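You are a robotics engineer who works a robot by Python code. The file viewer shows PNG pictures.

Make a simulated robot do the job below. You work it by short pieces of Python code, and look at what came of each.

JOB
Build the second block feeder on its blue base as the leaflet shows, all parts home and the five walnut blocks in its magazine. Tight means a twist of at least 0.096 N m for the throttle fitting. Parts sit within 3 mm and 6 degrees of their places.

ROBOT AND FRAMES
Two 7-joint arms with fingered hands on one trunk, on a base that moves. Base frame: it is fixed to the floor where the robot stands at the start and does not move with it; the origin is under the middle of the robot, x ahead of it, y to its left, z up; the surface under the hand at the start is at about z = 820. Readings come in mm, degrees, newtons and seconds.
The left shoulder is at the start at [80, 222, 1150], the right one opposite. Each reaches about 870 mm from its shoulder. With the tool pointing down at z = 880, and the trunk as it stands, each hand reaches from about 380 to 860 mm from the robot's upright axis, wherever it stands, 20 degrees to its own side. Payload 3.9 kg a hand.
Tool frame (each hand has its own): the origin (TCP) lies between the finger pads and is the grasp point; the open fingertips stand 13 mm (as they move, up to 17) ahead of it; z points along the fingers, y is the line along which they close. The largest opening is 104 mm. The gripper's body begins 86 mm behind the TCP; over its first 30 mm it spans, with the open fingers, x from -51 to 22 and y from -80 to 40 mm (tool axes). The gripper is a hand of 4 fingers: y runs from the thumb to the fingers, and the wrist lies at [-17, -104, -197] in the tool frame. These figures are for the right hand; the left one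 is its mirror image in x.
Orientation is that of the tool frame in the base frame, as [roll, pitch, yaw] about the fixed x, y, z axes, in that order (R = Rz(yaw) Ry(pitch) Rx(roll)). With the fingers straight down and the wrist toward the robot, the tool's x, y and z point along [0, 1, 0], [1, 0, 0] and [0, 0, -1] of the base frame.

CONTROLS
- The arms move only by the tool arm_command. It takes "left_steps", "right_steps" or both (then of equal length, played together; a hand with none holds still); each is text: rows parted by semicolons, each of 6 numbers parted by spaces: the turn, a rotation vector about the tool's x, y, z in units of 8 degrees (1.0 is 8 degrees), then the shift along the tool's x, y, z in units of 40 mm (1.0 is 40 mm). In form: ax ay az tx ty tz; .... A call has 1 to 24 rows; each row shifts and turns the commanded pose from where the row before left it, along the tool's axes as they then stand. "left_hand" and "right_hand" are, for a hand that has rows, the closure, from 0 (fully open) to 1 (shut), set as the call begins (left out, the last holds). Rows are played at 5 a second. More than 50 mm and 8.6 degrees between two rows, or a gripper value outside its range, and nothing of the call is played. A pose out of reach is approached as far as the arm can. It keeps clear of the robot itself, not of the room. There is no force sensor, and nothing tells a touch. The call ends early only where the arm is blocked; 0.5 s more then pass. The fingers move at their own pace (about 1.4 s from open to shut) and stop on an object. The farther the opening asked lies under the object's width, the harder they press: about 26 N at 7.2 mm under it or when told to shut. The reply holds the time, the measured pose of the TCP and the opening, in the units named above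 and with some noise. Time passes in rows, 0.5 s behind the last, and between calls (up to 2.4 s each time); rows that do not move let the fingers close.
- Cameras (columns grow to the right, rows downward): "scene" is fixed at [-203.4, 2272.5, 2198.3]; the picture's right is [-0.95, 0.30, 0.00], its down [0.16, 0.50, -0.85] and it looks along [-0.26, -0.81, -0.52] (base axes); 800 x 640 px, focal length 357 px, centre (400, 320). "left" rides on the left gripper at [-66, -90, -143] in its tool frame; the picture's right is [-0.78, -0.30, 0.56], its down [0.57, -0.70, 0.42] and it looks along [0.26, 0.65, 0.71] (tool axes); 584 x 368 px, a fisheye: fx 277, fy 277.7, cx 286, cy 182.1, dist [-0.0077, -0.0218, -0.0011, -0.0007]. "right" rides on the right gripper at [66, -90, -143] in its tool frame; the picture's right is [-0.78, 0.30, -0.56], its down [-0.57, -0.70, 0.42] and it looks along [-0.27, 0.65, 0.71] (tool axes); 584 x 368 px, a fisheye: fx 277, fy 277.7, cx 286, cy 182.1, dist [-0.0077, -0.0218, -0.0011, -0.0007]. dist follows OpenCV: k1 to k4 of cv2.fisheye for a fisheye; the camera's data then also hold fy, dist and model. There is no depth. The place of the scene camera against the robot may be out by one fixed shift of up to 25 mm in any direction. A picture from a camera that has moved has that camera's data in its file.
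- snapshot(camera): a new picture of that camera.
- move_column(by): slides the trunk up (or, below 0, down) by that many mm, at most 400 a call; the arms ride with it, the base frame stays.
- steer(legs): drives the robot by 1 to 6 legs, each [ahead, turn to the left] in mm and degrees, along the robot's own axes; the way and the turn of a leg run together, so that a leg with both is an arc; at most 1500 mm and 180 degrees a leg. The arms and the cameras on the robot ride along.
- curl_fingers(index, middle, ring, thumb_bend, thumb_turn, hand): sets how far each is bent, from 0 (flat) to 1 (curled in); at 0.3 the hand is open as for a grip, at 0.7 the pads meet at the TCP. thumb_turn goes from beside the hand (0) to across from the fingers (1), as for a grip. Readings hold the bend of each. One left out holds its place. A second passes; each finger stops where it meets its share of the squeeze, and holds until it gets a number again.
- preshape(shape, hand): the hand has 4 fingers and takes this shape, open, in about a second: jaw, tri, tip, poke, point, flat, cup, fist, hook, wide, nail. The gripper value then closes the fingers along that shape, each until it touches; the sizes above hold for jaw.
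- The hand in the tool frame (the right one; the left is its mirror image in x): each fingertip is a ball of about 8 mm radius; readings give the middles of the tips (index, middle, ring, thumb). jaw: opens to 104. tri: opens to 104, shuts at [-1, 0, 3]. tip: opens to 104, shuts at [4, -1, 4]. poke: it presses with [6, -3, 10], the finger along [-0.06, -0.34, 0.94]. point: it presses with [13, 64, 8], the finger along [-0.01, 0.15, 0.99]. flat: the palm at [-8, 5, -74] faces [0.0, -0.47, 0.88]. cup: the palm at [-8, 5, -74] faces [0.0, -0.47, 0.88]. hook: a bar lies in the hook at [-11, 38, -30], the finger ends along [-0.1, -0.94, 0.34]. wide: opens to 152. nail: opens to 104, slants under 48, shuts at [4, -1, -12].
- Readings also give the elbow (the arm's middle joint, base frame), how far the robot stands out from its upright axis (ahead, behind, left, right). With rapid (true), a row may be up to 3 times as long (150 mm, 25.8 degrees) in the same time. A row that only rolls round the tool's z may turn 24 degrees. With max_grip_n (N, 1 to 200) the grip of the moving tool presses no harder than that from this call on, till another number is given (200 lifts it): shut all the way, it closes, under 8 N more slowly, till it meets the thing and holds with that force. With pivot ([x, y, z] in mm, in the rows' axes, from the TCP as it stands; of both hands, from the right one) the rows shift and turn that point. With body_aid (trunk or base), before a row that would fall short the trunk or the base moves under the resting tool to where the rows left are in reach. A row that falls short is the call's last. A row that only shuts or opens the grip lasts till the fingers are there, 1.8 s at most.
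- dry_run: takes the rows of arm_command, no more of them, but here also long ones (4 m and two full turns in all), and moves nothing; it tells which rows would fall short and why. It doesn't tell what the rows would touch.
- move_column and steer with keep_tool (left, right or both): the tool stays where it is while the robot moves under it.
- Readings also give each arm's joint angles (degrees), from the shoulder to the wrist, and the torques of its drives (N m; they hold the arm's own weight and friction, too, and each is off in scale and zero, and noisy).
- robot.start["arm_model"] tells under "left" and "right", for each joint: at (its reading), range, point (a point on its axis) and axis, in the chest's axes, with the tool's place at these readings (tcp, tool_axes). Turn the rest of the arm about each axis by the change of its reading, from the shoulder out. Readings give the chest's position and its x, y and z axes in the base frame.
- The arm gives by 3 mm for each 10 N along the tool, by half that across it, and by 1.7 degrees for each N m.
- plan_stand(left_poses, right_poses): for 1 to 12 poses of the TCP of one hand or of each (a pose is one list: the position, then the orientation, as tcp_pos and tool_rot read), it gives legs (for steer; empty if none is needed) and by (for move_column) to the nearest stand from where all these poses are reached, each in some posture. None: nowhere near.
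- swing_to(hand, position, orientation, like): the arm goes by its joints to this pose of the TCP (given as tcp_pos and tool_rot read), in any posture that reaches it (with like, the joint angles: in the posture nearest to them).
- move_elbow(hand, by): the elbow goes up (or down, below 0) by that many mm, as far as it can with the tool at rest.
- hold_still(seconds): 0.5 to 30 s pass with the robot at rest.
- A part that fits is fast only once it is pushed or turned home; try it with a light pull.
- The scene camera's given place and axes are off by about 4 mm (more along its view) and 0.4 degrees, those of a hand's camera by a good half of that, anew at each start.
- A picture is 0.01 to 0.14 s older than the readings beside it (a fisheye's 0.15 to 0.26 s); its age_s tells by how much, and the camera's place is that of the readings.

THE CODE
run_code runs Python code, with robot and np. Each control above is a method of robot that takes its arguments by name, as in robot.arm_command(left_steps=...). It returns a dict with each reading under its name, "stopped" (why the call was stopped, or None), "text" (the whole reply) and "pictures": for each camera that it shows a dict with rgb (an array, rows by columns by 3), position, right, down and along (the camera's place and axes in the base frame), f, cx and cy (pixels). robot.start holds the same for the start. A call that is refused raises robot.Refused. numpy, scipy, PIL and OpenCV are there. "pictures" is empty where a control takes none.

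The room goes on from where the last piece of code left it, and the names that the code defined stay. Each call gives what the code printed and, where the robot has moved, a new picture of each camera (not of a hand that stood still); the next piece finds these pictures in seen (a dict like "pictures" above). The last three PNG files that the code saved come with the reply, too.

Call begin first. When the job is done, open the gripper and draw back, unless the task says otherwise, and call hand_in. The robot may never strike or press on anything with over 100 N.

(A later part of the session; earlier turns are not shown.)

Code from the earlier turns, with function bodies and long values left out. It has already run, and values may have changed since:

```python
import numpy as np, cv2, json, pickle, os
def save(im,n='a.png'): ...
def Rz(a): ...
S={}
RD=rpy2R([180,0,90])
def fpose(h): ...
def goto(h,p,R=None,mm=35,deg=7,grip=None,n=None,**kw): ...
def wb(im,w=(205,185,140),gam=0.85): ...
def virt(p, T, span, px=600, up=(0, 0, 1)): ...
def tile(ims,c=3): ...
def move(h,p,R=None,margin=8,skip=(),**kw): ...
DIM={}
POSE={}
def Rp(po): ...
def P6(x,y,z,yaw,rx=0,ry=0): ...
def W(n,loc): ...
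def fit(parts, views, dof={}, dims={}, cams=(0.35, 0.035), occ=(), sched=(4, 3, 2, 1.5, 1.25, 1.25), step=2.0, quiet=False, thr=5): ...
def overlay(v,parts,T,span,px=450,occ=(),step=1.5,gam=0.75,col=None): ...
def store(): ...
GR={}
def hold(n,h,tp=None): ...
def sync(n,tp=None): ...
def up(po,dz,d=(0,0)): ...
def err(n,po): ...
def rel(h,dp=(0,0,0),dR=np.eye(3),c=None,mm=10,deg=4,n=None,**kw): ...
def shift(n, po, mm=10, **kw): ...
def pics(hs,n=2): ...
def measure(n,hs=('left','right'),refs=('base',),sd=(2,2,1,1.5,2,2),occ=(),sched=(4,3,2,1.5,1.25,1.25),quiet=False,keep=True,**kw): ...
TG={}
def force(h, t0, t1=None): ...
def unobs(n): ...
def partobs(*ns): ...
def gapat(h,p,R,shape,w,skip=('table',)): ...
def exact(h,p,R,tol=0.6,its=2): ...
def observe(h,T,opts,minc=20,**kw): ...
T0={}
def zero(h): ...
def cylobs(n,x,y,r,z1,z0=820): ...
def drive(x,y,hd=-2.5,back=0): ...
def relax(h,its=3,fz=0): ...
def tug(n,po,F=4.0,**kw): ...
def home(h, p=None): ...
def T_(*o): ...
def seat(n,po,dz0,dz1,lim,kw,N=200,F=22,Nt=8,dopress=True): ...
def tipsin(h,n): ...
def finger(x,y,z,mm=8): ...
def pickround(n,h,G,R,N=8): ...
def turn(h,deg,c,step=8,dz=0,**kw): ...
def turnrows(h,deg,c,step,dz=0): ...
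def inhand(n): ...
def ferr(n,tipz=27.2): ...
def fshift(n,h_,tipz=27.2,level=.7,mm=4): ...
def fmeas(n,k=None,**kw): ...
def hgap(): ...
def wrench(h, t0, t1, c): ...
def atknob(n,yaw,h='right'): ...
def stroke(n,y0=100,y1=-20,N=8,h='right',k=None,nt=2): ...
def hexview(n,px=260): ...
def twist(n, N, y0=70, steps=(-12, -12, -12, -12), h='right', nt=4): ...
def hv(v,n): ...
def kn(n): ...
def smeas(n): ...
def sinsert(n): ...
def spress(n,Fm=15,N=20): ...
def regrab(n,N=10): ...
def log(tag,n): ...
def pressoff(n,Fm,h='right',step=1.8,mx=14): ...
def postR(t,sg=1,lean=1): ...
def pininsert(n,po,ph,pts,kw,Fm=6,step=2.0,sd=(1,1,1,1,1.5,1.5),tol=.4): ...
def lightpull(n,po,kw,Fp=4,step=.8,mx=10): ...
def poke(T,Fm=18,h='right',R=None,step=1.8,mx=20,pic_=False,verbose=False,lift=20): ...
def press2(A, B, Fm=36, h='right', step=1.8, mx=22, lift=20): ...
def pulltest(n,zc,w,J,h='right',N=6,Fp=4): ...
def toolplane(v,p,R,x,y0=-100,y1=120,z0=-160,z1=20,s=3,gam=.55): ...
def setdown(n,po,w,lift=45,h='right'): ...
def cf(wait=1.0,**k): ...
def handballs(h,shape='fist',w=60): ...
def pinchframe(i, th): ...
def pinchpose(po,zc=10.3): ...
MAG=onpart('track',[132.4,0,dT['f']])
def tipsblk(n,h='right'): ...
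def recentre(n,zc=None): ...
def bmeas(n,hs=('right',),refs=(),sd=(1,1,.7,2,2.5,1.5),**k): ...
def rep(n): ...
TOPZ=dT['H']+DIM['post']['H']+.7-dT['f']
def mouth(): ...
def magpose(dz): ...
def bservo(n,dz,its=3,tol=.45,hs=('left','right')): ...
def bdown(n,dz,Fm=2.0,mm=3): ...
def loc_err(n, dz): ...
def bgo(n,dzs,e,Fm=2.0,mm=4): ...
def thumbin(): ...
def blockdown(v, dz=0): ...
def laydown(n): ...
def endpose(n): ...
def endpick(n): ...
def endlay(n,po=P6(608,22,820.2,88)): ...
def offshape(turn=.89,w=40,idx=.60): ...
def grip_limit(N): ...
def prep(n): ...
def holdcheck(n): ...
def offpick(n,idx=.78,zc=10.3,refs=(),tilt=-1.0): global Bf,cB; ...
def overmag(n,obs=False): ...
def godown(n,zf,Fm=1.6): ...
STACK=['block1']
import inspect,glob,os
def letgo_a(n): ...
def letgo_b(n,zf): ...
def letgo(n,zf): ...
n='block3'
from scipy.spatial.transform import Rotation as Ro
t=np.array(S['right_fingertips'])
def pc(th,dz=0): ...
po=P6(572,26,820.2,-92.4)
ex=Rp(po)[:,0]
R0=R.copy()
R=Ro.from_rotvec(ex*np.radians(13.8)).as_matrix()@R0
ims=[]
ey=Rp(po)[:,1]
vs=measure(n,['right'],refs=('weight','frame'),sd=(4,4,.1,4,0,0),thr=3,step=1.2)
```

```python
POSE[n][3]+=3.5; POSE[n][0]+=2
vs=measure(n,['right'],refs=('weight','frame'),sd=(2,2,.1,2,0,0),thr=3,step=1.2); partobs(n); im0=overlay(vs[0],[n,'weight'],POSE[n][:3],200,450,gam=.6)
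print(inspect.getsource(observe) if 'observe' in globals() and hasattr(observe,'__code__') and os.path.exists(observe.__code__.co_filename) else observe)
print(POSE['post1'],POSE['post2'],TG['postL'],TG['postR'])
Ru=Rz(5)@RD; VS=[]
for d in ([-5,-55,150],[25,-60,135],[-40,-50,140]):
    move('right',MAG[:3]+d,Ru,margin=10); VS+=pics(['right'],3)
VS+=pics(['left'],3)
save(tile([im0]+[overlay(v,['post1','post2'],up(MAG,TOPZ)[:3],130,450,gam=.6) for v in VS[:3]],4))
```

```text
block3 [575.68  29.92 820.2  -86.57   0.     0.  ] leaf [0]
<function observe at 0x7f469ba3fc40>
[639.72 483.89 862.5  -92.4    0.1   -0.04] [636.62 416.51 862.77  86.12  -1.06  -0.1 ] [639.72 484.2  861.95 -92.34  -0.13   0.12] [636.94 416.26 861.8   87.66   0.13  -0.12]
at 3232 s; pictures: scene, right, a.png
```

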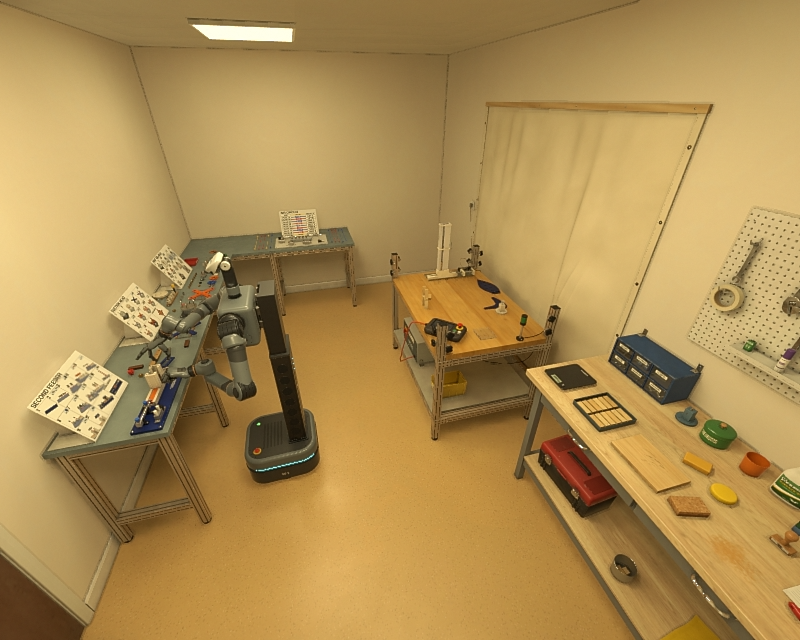

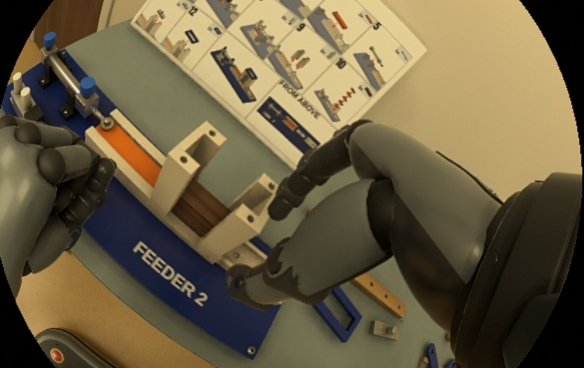

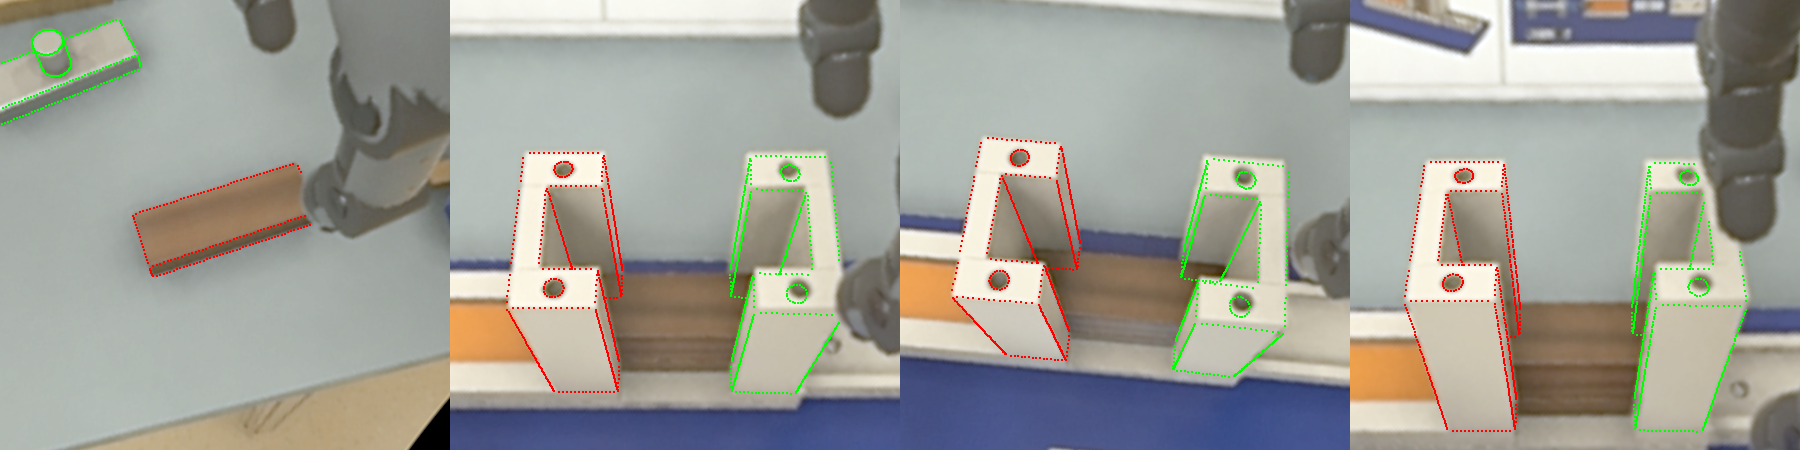

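```python
POSE['post1']=up(TG['postL'],.5); POSE['post2']=up(TG['postR'],.5)
dd=(.5,.5,.5,1,.4,.4)
fit(['post1','post2','track','base'],VS,dof={'post1':dd,'post2':dd},step=1.2,thr=3,quiet=True,sched=(3,2,1.5,1.25,1.25))
print(err('post1',TG['postL']),err('post2',TG['postR']),mouth()); partobs('post1','post2')
Hh=DIM['post']['H']
for pn in ('post1','post2'):
    print(pn,[((W(pn,[0,s*DIM['post']['py'],Hh])-MAG[:3])@Rp(MAG)).round(2) for s in (1,-1)])
save(tile([overlay(v,['post1','post2'],up(MAG,TOPZ-15)[:3],130,600,gam=.6) for v in (VS[0],VS[1],VS[3])],3)); store()
```

```text
[ 0.75 -0.05  0.4   0.2  -0.15  0.07] [ 0.36 -0.01  0.55 -0.32 -0.11  0.6 ] (array([  0.16,  -0.4 , 105.93]), np.float64(76.68205014726058))
post1 [array([-33.51,  18.95, 105.94]), array([-33.46, -19.67, 105.8 ])]
post2 [array([ 34.01, -19.79, 105.91]), array([ 33.61,  18.83, 106.12])]
at 3232 s; pictures: a.png
```

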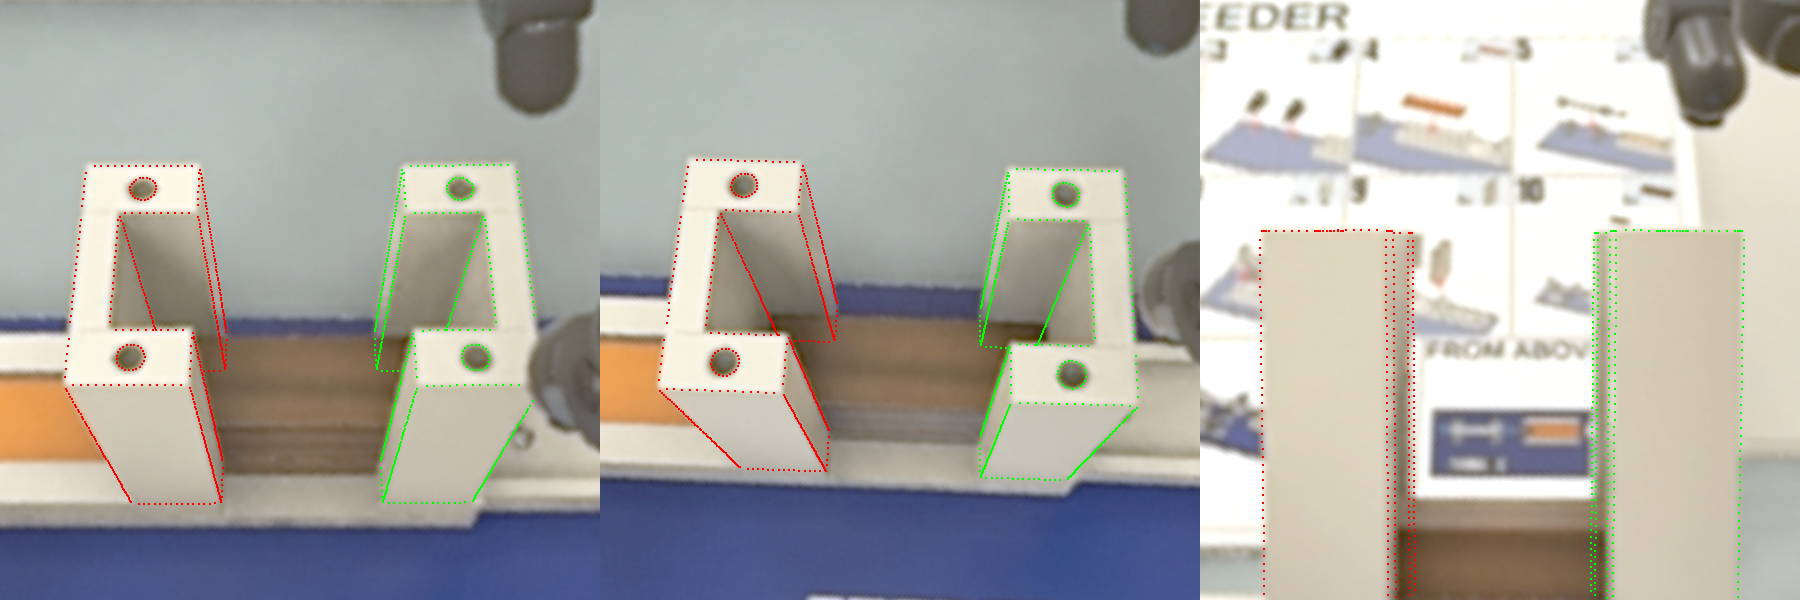

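```python
src='''
def letgo_b(n,zf):
    rel('right',Rp(MAG)@[-.6,-5.5,.8],mm=2); GR.pop(n,None)
    print(thumbin()); rel('right',[0,0,20],mm=4); rel('right',[0,0,TOPZ-zf+8],mm=8); rel('right',[0,0,25],mm=12)
    POSE[n]=up(MAG,zf); STACK.append(n); vs=pics(['left','right'],3)
    fit([n,'post1','post2','track']+STACK[:-1],vs,dof={n:(.3,.5,.7,.5,1,.5)},step=1.2,thr=3,quiet=True,sched=(2,1.5,1.25,1.25))
    print(err(n,MAG)); partobs(n); store()
    save(tile([overlay(vs[0],STACK+['post1','post2'],up(MAG,55)[:3],150,450,gam=.6),wb(virt(vs[0],up(MAG,55)[:3],150,450)['rgb'],gam=.6),wb(virt(vs[1],up(MAG,55)[:3],150,450)['rgb'],gam=.6)],3))
def rollfit(n,roll=12):
    sync(n); t=np.array(S['right_fingertips']); p,R=fpose('right'); c=p+R@((t[0]+t[3])/2)
    q=POSE[n].copy(); q[4]=roll; q[:3]=c-Rp(q)@[0,0,10.4]; POSE[n]=q; hold(n,'right')
    vs=bmeas(n,cams=None,sd=(2,2,2,2,4,2)); rep(n); return vs
def mouthpic(n,dz=None):
    vs=pics(['left','right'],3); T=up(MAG,TOPZ)[:3]
    return [overlay(vs[0],[n,'post1','post2'],T,110,450,gam=.6),wb(virt(vs[0],T,110,450)['rgb'],gam=.6),wb(virt(vs[1],T,110,450)['rgb'],gam=.6)]
def godown2(n,zf,z0,Fm=1.6):
    zero('right'); dzs=[]; z=z0
    while z-12>zf+7: z-=12; dzs.append(z)
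    dzs+=[zf+6,zf+3,zf+1,zf-.5,zf-2]
    for k,dz in enumerate(dzs):
        e=err(n,magpose(dz))
        if dz>=zf+6: zero('right')
        rel('right',Rp(MAG)@np.r_[np.clip(-e[:2]*.6,-.7,.7),-e[2]],mm=4 if dz>zf+5 else 1.5)
        vs,e=loc_err(n,dz); F=force('right',T0['right']); print('%.0f'%dz,e,'F',F)
        if F[2]>Fm: break
    return vs,dz+e[2]
'''
open('lib20.py','w').write(src); exec(compile(src,'lib20.py','exec'),globals())
vs=prep(n); vs=offpick(n); ims=[overlay(vs[0],[n],POSE[n][:3],110,450,gam=.6)]; vs=rollfit(n); ims.append(overlay(vs[0],[n],POSE[n][:3],110,450,gam=.6)); save(tile(ims,2))
```

```text
{'thumb_turn': 0.93} index [9.2, 26.7, 4.1] thumb [9.0, -30.1, 3.5] [0.55, 0.0, 0.0, 0.41, 0.94]
{'thumb_turn': 0.89} index [9.2, 26.7, 4.1] thumb [15.2, -31.3, 3.4] [0.55, 0.0, 0.0, 0.39, 0.9]
{'index': 0.6} index [8.5, 21.9, 4.1] thumb [15.2, -31.3, 3.4] [0.6, 0.0, 0.0, 0.39, 0.9]
right w 37.2 [[8.5, 21.9, 4.1], [-11.2, 105.5, -18.7], [-39.1, 98.1, -23.0], [15.2, -31.3, 3.4]] [0.6, 0.0, 0.0, 0.39, 0.9]
block3 [575.56  29.9  820.2  -86.54   0.     0.  ] leaf [0]
gap (14.8, 'weight#0') (0.9, 'table')
[ -4.3  32.3   9.    0.  -21.1  10.7] [ 1.67 -0.03 -1.49]
{'index': 0.78} index [7.2, 1.2, -2.4] thumb [13.9, -35.9, 2.8] [0.74, 0.0, 0.0, 0.4, 0.9]
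span 38.1 [  1.2  12.4  15.9   2.2 -25.4  11.4] [ 1.31  0.06 -1.13]
[570.11  27.64 829.82 -87.9   11.91   0.18] hand [  9.67 -15.17  12.2 ] [-167.    -0.1 -166.9] tips [ -1.7  19.5  10.6   0.3 -18.4  13.9]
[569.74  27.57 831.18 -87.85  12.73  -0.19] hand [  9.71 -15.63  10.85] [-166.2    0.3 -166.9] tips [ -1.6  19.7   8.9   0.2 -18.1  12.8]
at 3261 s; pictures: scene, right, a.png
```

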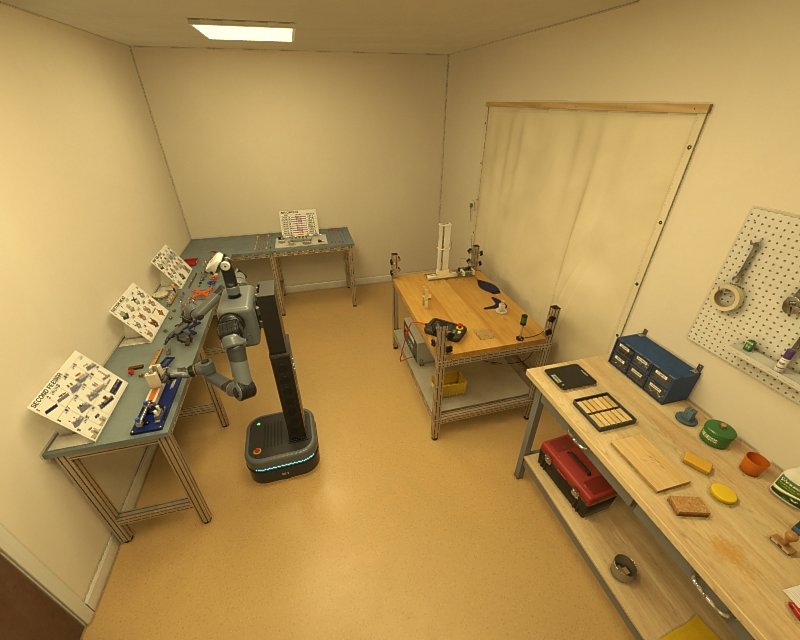

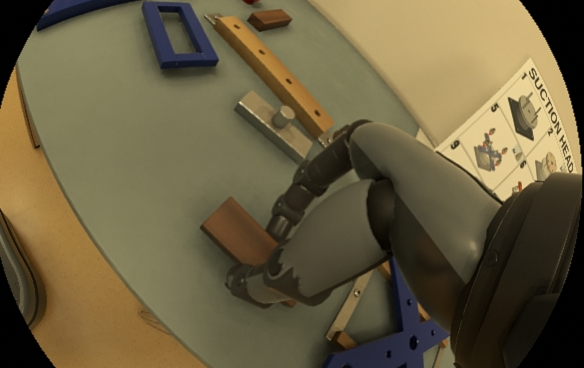

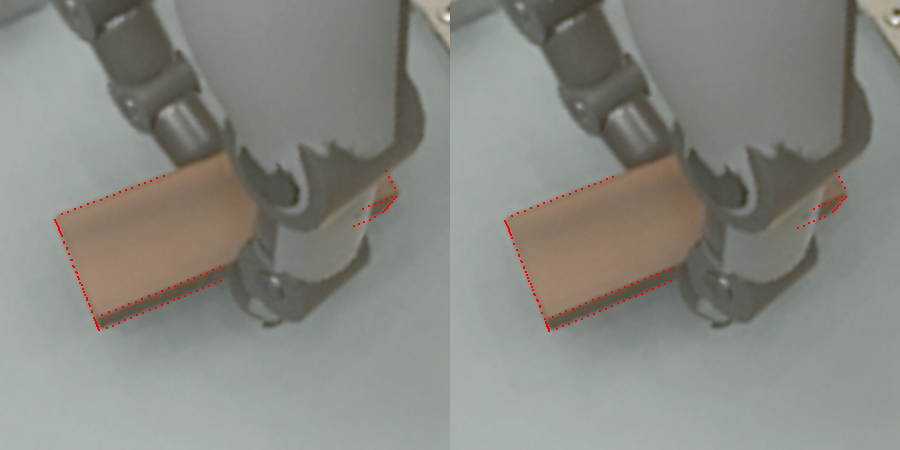

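```python
rel('right',[0,0,22],mm=5); sync(n); q=POSE[n].copy(); q[4:]=0; q[2]+=3; shift(n,q,mm=4); vs=bmeas(n,cams=None); rep(n); inh=GR[n]
vs=overmag(n); ims=mouthpic(n); save(tile(ims,3))
```

```text
[569.89  26.89 854.97 -87.69   0.42  -0.25] hand [  9.52 -15.56  11.07] [-165.8    0.4 -167. ] tips [ -0.8  18.6   9.5   0.2 -18.   13. ]
[ -1.21   0.67 114.63   1.3   -0.77   0.12] 81.0
[639.26 451.19 960.23 -92.23   1.17  -0.65] hand [  9.15 -15.23  11.43] [-164.6    1.  -166.8] tips [ -0.2  17.3   9.6   0.8 -19.3  13.9]
111.17251067563868 [-0.33 -0.71  0.99 -0.62  0.18 -0.11]
111.17251067563868 [-0.34  0.59 -0.38  0.24  0.02 -0.24]
[638.5  450.43 956.39 -92.58   0.11   0.14] hand [  9.88 -15.13  11.67] [-164.8    0.9 -166.5] tips [  0.4  17.8   9.7   1.7 -18.8  13.8]
at 3275 s; pictures: scene, right, a.png
```

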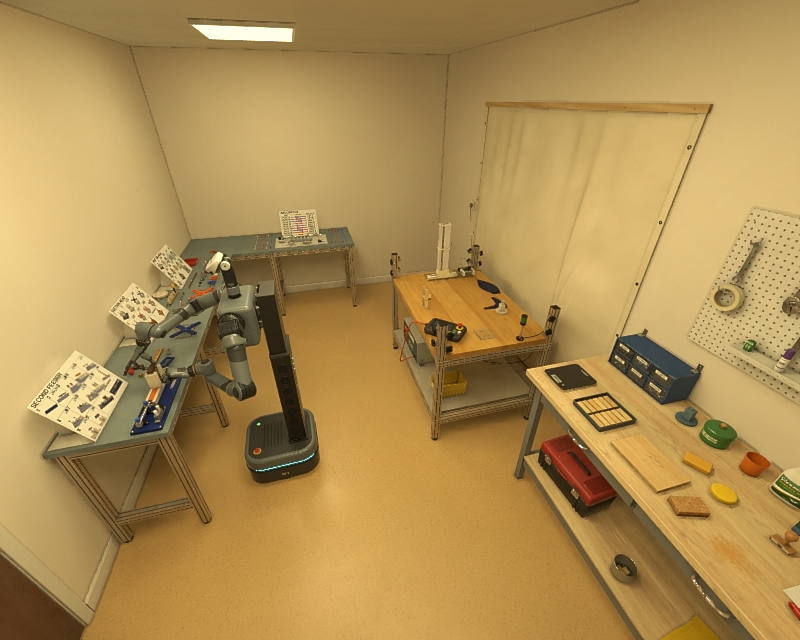

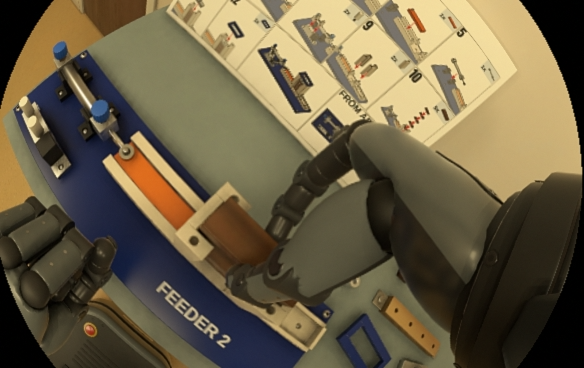

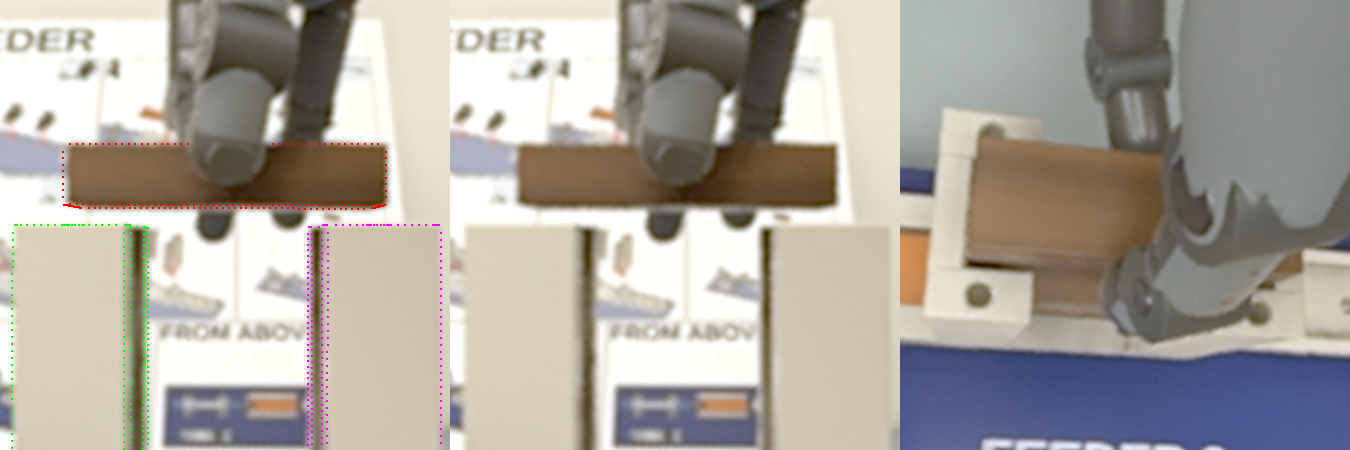

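```python
sync(n); POSE[n][:3]+=Rp(MAG)@[.3,0,0]; hold(n,'right'); ims=[]
vs,e=loc_err(n,TOPZ+5)
for dz in (TOPZ+1.2,TOPZ-2.5):
    e=err(n,magpose(dz)); rel('right',Rp(MAG)@np.r_[np.clip(-(e[:2]-[0,.2])*.7,-.7,.7),-e[2]],mm=1.5); vs,e=loc_err(n,dz); print(dz,e); ims+=mouthpic(n)
save(tile(ims,3))
```

```text
107.37251067563868 [-0.24  0.23  0.03  0.21  0.05 -0.23]
103.67251067563868 [-0.47  0.14 -0.16  0.21  0.05 -0.23]
at 3279 s; pictures: scene, right, a.png
```

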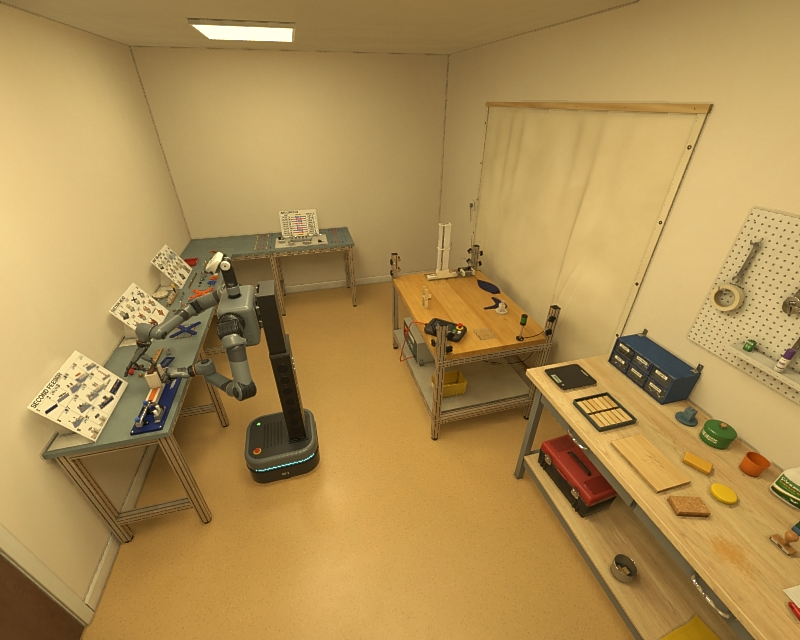

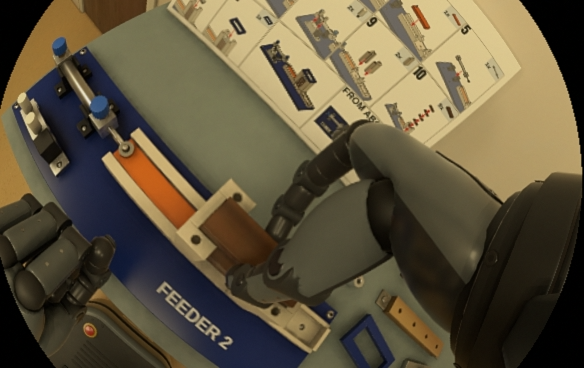

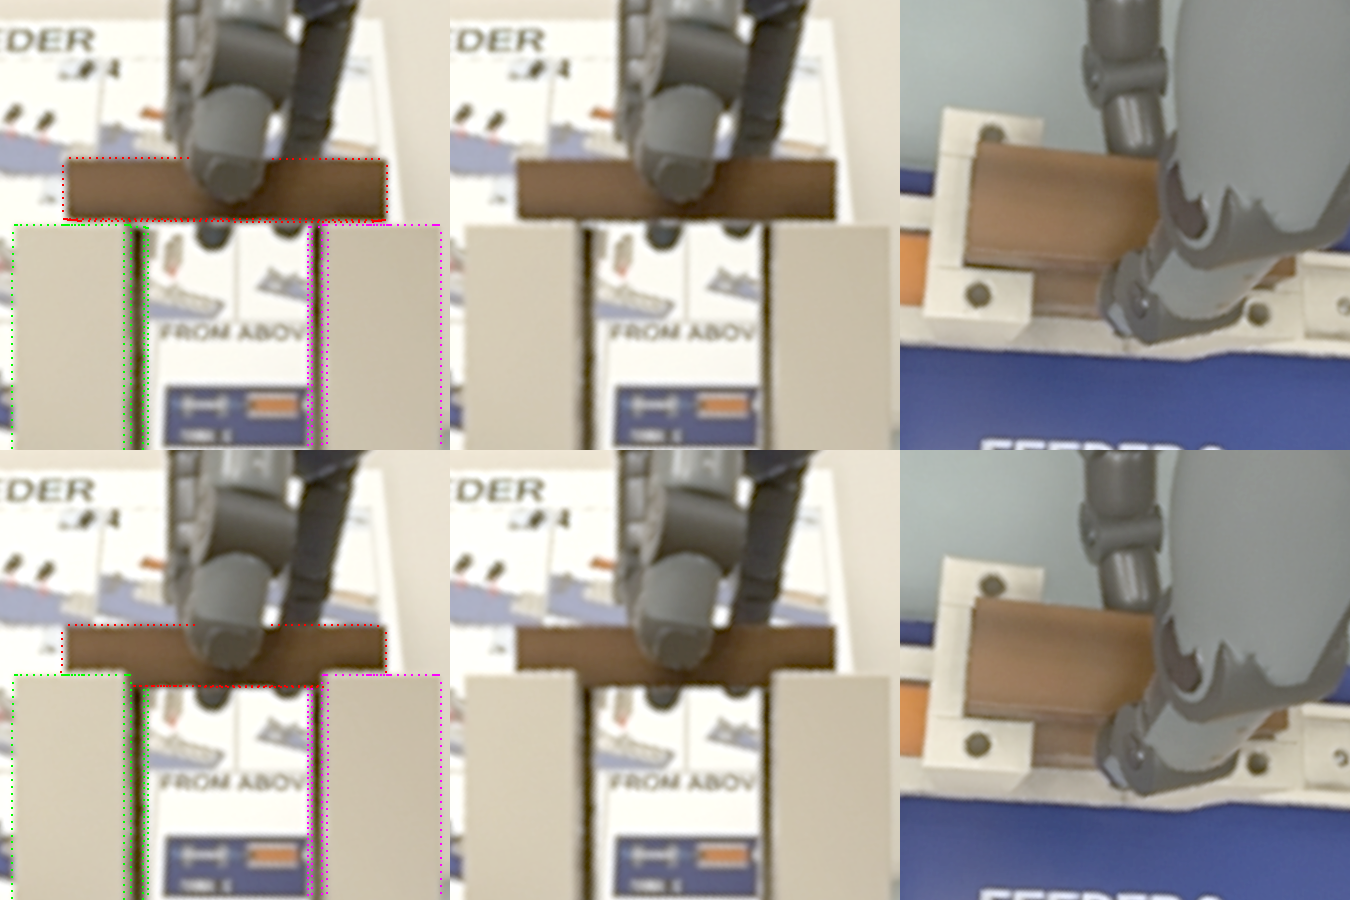

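```python
vs,zf=godown2(n,44.3,TOPZ+2); print(zf)
save(tile([overlay(vs[0],[n,'post1','post2'],up(MAG,55)[:3],130,600,gam=.6),wb(virt(vs[1],up(MAG,55)[:3],130,600)['rgb'],gam=.6)],2))
```

```text
96 [ 0.48  0.08  0.26  0.22  0.05 -0.24] F [ 0.25  0.1  -0.37]
84 [ 0.04 -0.28 -0.48  0.19  0.04 -0.25] F [ 0.09  0.33 -0.46]
72 [-0.5   0.35 -0.08  0.23  0.04 -0.24] F [-0.07 -0.05  0.17]
60 [ 0.14  0.02  0.59  0.19  0.03 -0.26] F [ 0.47  0.15 -0.61]
50 [ 0.1  -0.36  0.57  0.22  0.02 -0.26] F [-0.13 -0.52  0.44]
47 [-0.03  0.25 -0.39  0.21  0.04 -0.25] F [-0.13 -0.11  0.11]
45 [-0.27 -0.3   0.32  0.21  0.05 -0.25] F [ 0.67 -0.24  0.58]
44 [ 0.03 -0.05  0.77  0.23  0.14 -0.26] F [1.01 0.38 2.89]
44.566040571313906
at 3296 s; pictures: scene, right, a.png
```

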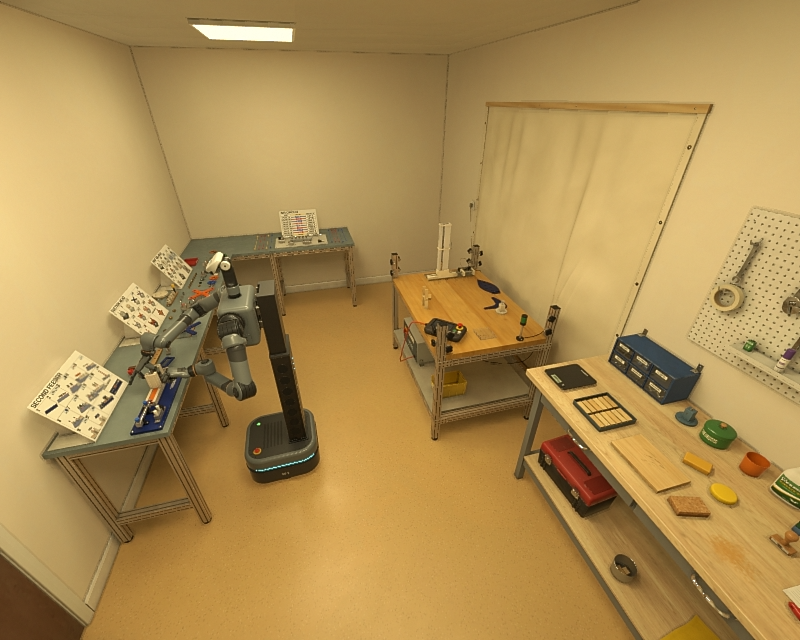

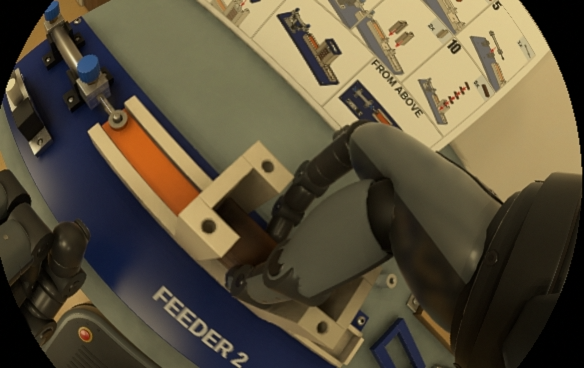

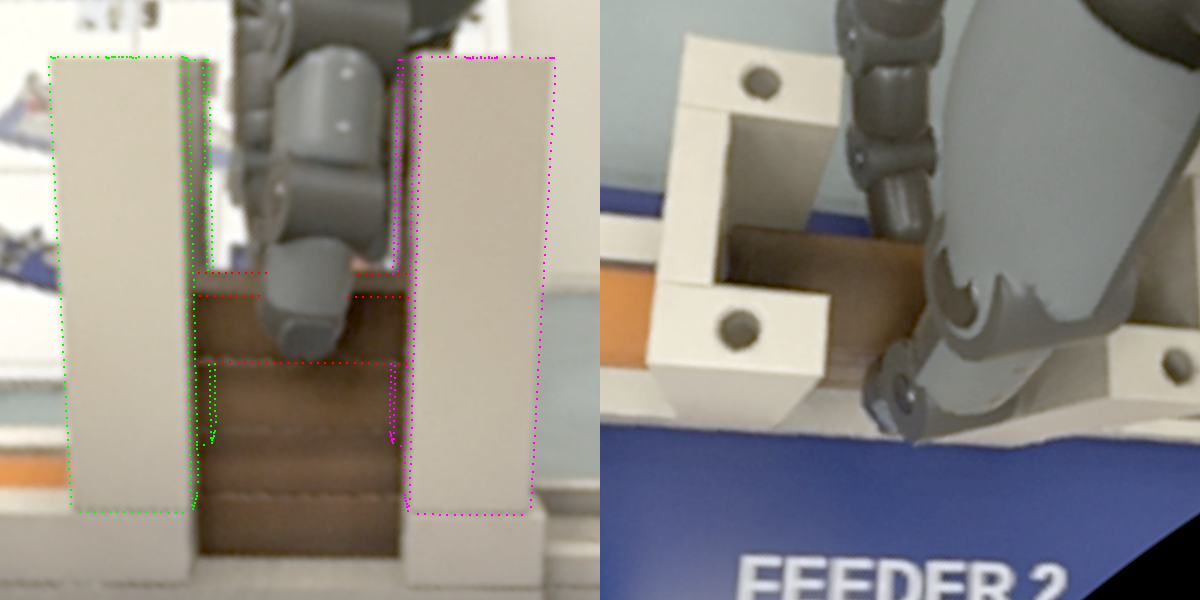

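```python
letgo(n,44.6)
```

```text
{'index': 0.61} index [9.2, 19.2, 4.6] thumb [13.9, -35.9, 2.8] [0.61, 0.0, 0.0, 0.37, 0.9]
[ -7.7  26.   43.5   0.4 -26.5  59.2]
[-0.08  0.14 45.48  0.18  0.02  0.05]
at 3304 s; pictures: scene, right, a.png
```

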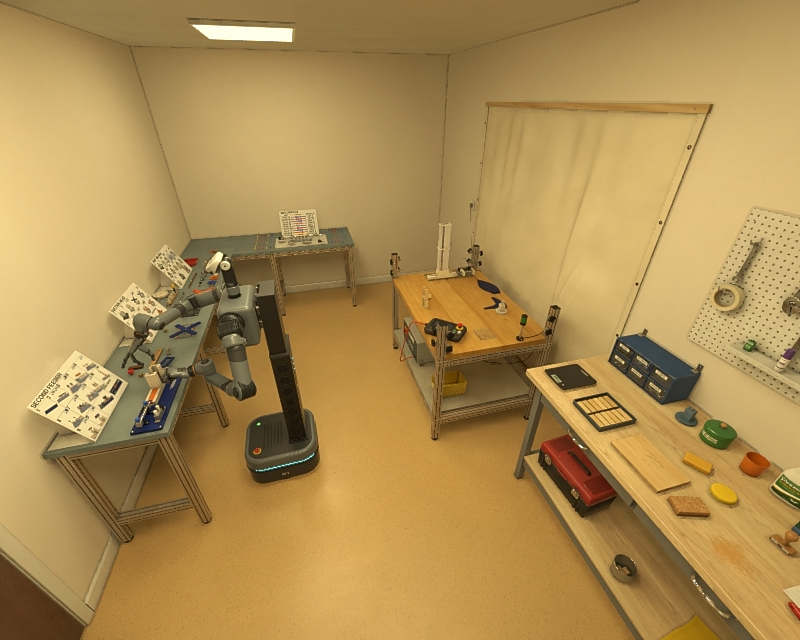

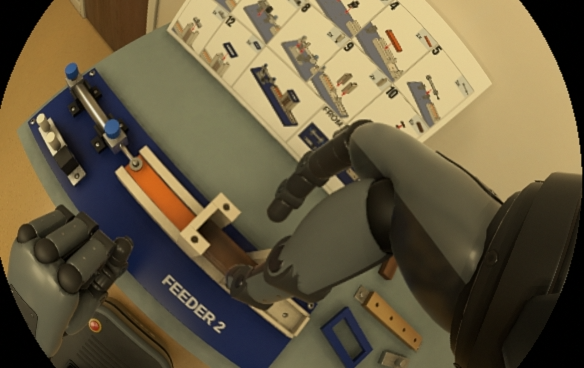

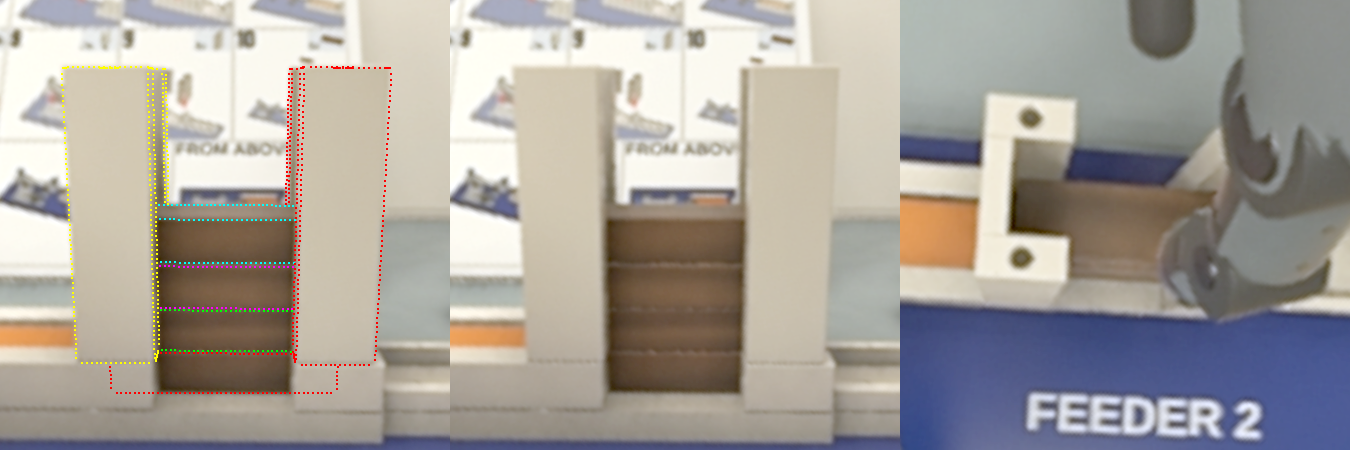

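```python
rel('right',[0,0,20],mm=10)
n='block2'; vs=endpick(n)
```

```text
right w 89.4 [[11.4, 51.5, 4.4], [-11.3, -3.5, -46.0], [-30.3, -6.8, -54.1], [-0.1, -54.6, 2.4]] [0.36, 0.93, 0.95, 0.36, 0.98]
[-0.14  0.63 -0.02  0.07  0.    0.  ]
(12.9, 'rack#0') (6.4, 'block2#0')
at [-0.41  1.31  0.4 ]
right w 72.7 [[11.0, 42.0, 4.6], [-10.7, -3.3, -56.7], [-30.2, -5.9, -65.0], [-0.8, -44.3, 2.9]] [0.44, 1.0, 1.0, 0.42, 0.99]
block2 [820.8  211.03 830.35   2.63  -0.32   0.68] leaf [6] in hand [ 2.96 -1.4  13.06]
[ 42.9   2.1   8.7 -44.2   1.3   9.6]
at 3320 s; pictures: scene, right
```

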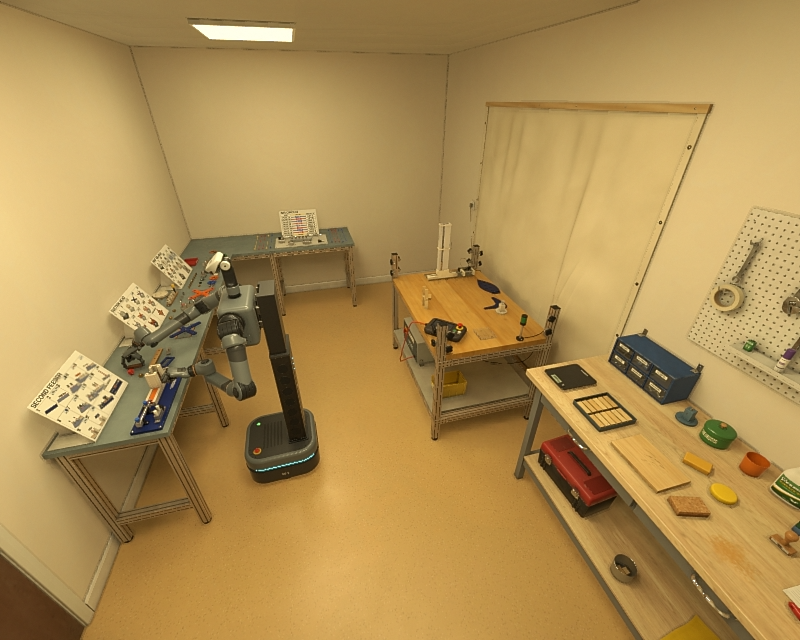

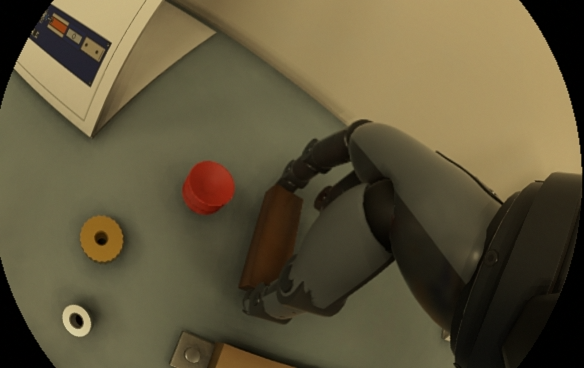

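```python
vs=endlay(n); print(POSE[n]); store()
vs=prep(n); im0=overlay(vs[0],[n,'weight'],POSE[n][:3],150,450,gam=.6); save(im0)
```

```text
block2 [607.16  21.38 831.44  87.35   0.27   0.01] leaf [0] in hand [ 3.27 -1.54 13.14]
(16.4, 'cross')
set down [-0.25  0.    1.85]
block2 [608.81  21.93 820.21 -92.04   0.     0.  ] leaf [0]
[608.81  21.93 820.21 -92.04   0.     0.  ]
{'thumb_turn': 0.93} index [8.9, 26.8, 4.6] thumb [9.7, -29.8, 3.0] [0.55, 0.0, 0.0, 0.41, 0.94]
{'thumb_turn': 0.89} index [8.9, 26.8, 4.6] thumb [15.7, -29.8, 2.6] [0.55, 0.0, 0.0, 0.39, 0.9]
{'index': 0.6} index [9.7, 21.2, 4.1] thumb [15.7, -29.8, 2.6] [0.6, 0.0, 0.0, 0.4, 0.9]
right w 36.0 [[9.7, 21.2, 4.1], [-10.8, 105.3, -18.7], [-39.8, 96.8, -23.7], [15.7, -29.8, 2.6]] [0.6, 0.0, 0.0, 0.4, 0.9]
block2 [608.44  21.95 820.21 -91.79   0.     0.  ] leaf [0]
at 3354 s; pictures: scene, right, a.png
```

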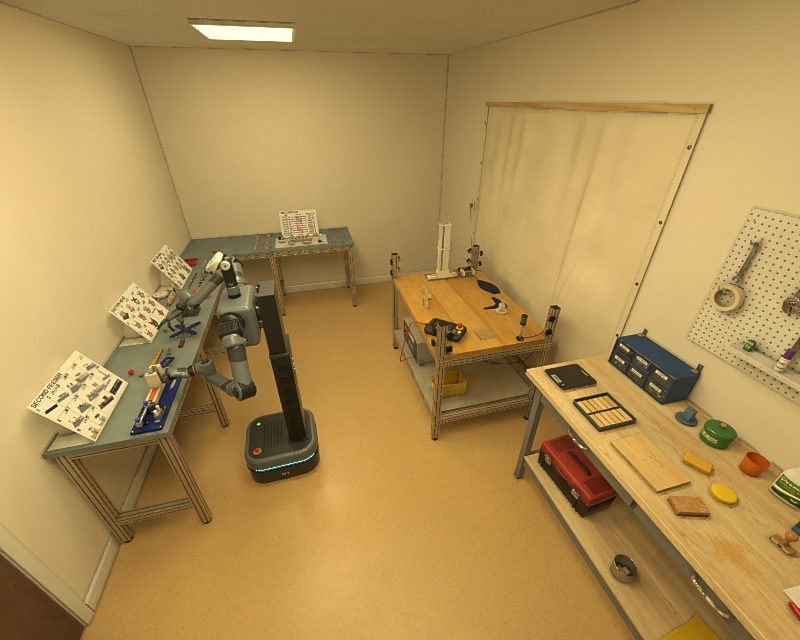

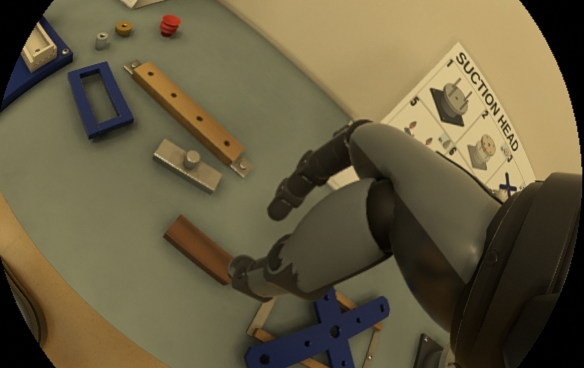

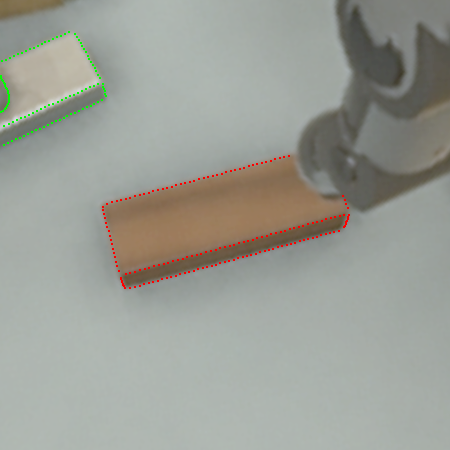

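```python
vs=offpick(n); ims=[overlay(vs[0],[n],POSE[n][:3],110,450,gam=.6)]; vs=rollfit(n); ims.append(overlay(vs[0],[n],POSE[n][:3],110,450,gam=.6)); save(tile(ims,2))
```

```text
gap (13.5, 'rack#b1') (0.1, 'table')
[ -3.   28.9   9.5   1.4 -21.3  11.4] [-0.09 -0.4   0.25]
{'index': 0.78} index [7.4, 1.2, -1.5] thumb [13.6, -34.9, 3.5] [0.74, 0.0, 0.0, 0.41, 0.9]
span 37.0 [  2.3  10.7  14.5   4.3 -26.   10.1] [ 0.71 -0.16 -0.71]
[603.45  20.01 826.61 -91.66  11.54   0.19] hand [ 11.17 -14.5   12.33] [-167.6   -0.4 -167.3] tips [ -0.2  19.1   9.8   1.9 -18.5  13.8]
[602.96  19.6  828.69 -91.52  12.55  -1.37] hand [ 10.92 -15.12  10.22] [-166.6    1.2 -167.4] tips [ -0.2  19.3   7.3   1.7 -18.2  12. ]
at 3364 s; pictures: scene, right, a.png
```

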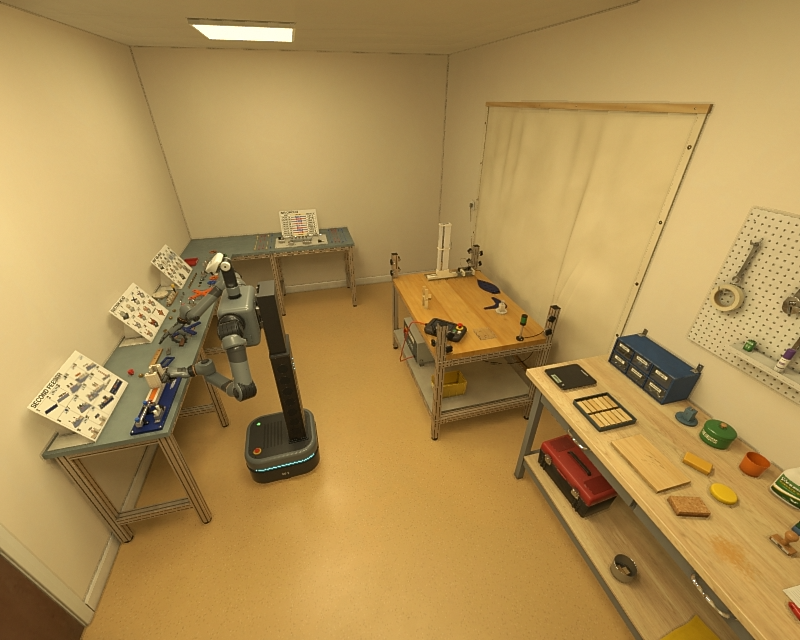

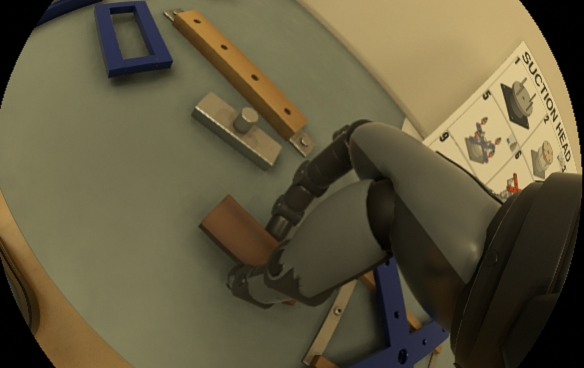

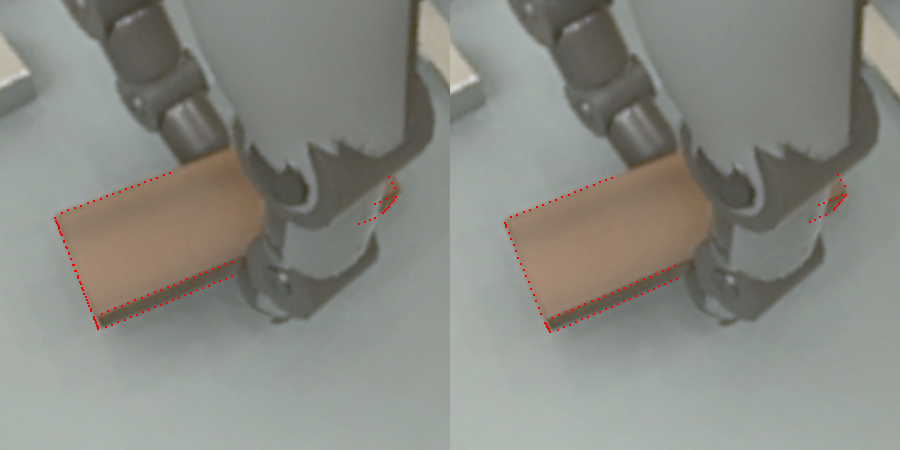

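```python
rel('right',[0,0,22],mm=5); sync(n); q=POSE[n].copy(); q[4:]=0; q[2]+=3; shift(n,q,mm=4); vs=bmeas(n,cams=None); rep(n); inh=GR[n]
vs=overmag(n); ims=mouthpic(n); save(tile(ims,3))
```

```text
[602.69  18.31 853.24 -91.43   0.48   0.21] hand [ 10.71 -15.06  10.42] [-166.4    1.4 -167.4] tips [ -0.6  18.6   7.3   1.4 -18.9  12. ]
[ -0.22   1.04 113.     1.81  -0.4    0.1 ] 84.4
[639.59 450.19 958.6  -92.25   1.68  -0.28] hand [ 10.56 -14.63  10.76] [-164.7    1.8 -167. ] tips [  0.9  19.    9.9   3.9 -18.4  13.6]
111.17251067563868 [-0.15  0.02  0.36 -0.5   0.25  0.17]
[637.93 450.26 957.13 -92.17  -0.63   0.37] hand [ 10.82 -14.71  10.75] [-165.1    1.6 -167.2] tips [  1.1  18.7  10.1   4.  -18.7  13.6]
at 3378 s; pictures: scene, right, a.png
```

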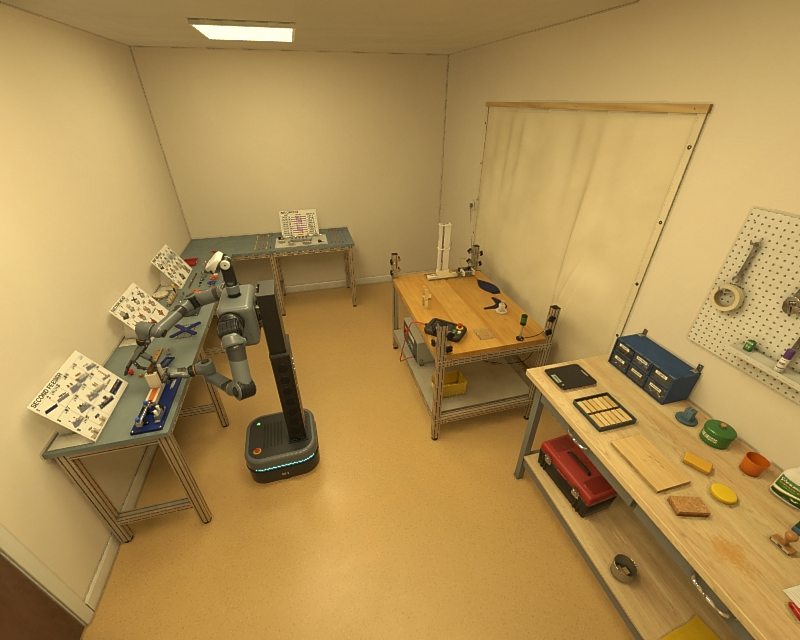

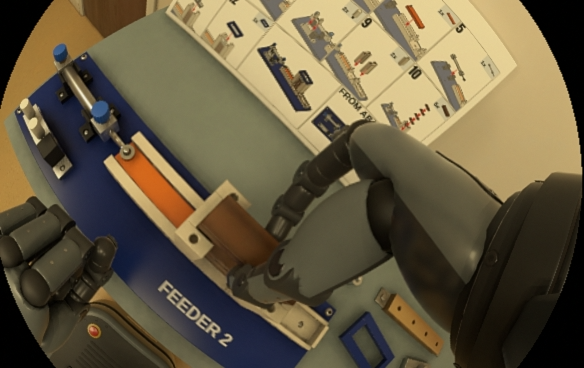

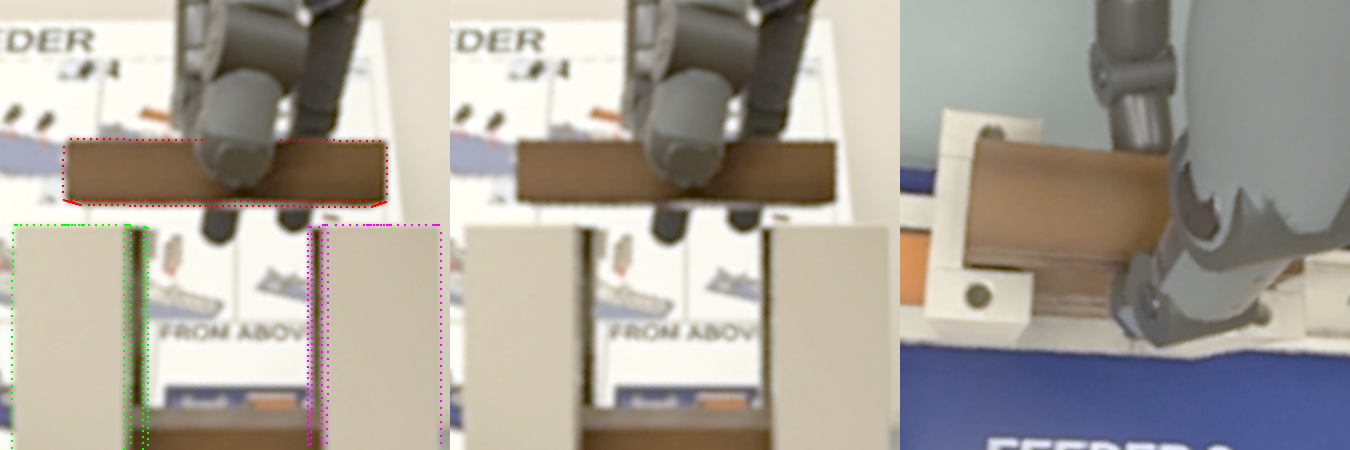

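```python
ims=[]
vs,e=loc_err(n,TOPZ+5)
for dz in (TOPZ+1.2,TOPZ-2.5):
    e=err(n,magpose(dz)); rel('right',Rp(MAG)@np.r_[np.clip(-(e[:2]-[0,.2])*.7,-.7,.7),-e[2]],mm=1.5); vs,e=loc_err(n,dz); print(dz,e); ims+=mouthpic(n)
save(tile(ims,3))
```

```text
107.37251067563868 [-0.23  0.34 -0.16 -0.54  0.26  0.17]
103.67251067563868 [ 0.7   0.8  -0.39 -0.54  0.27  0.16]
at 3383 s; pictures: scene, right, a.png
```

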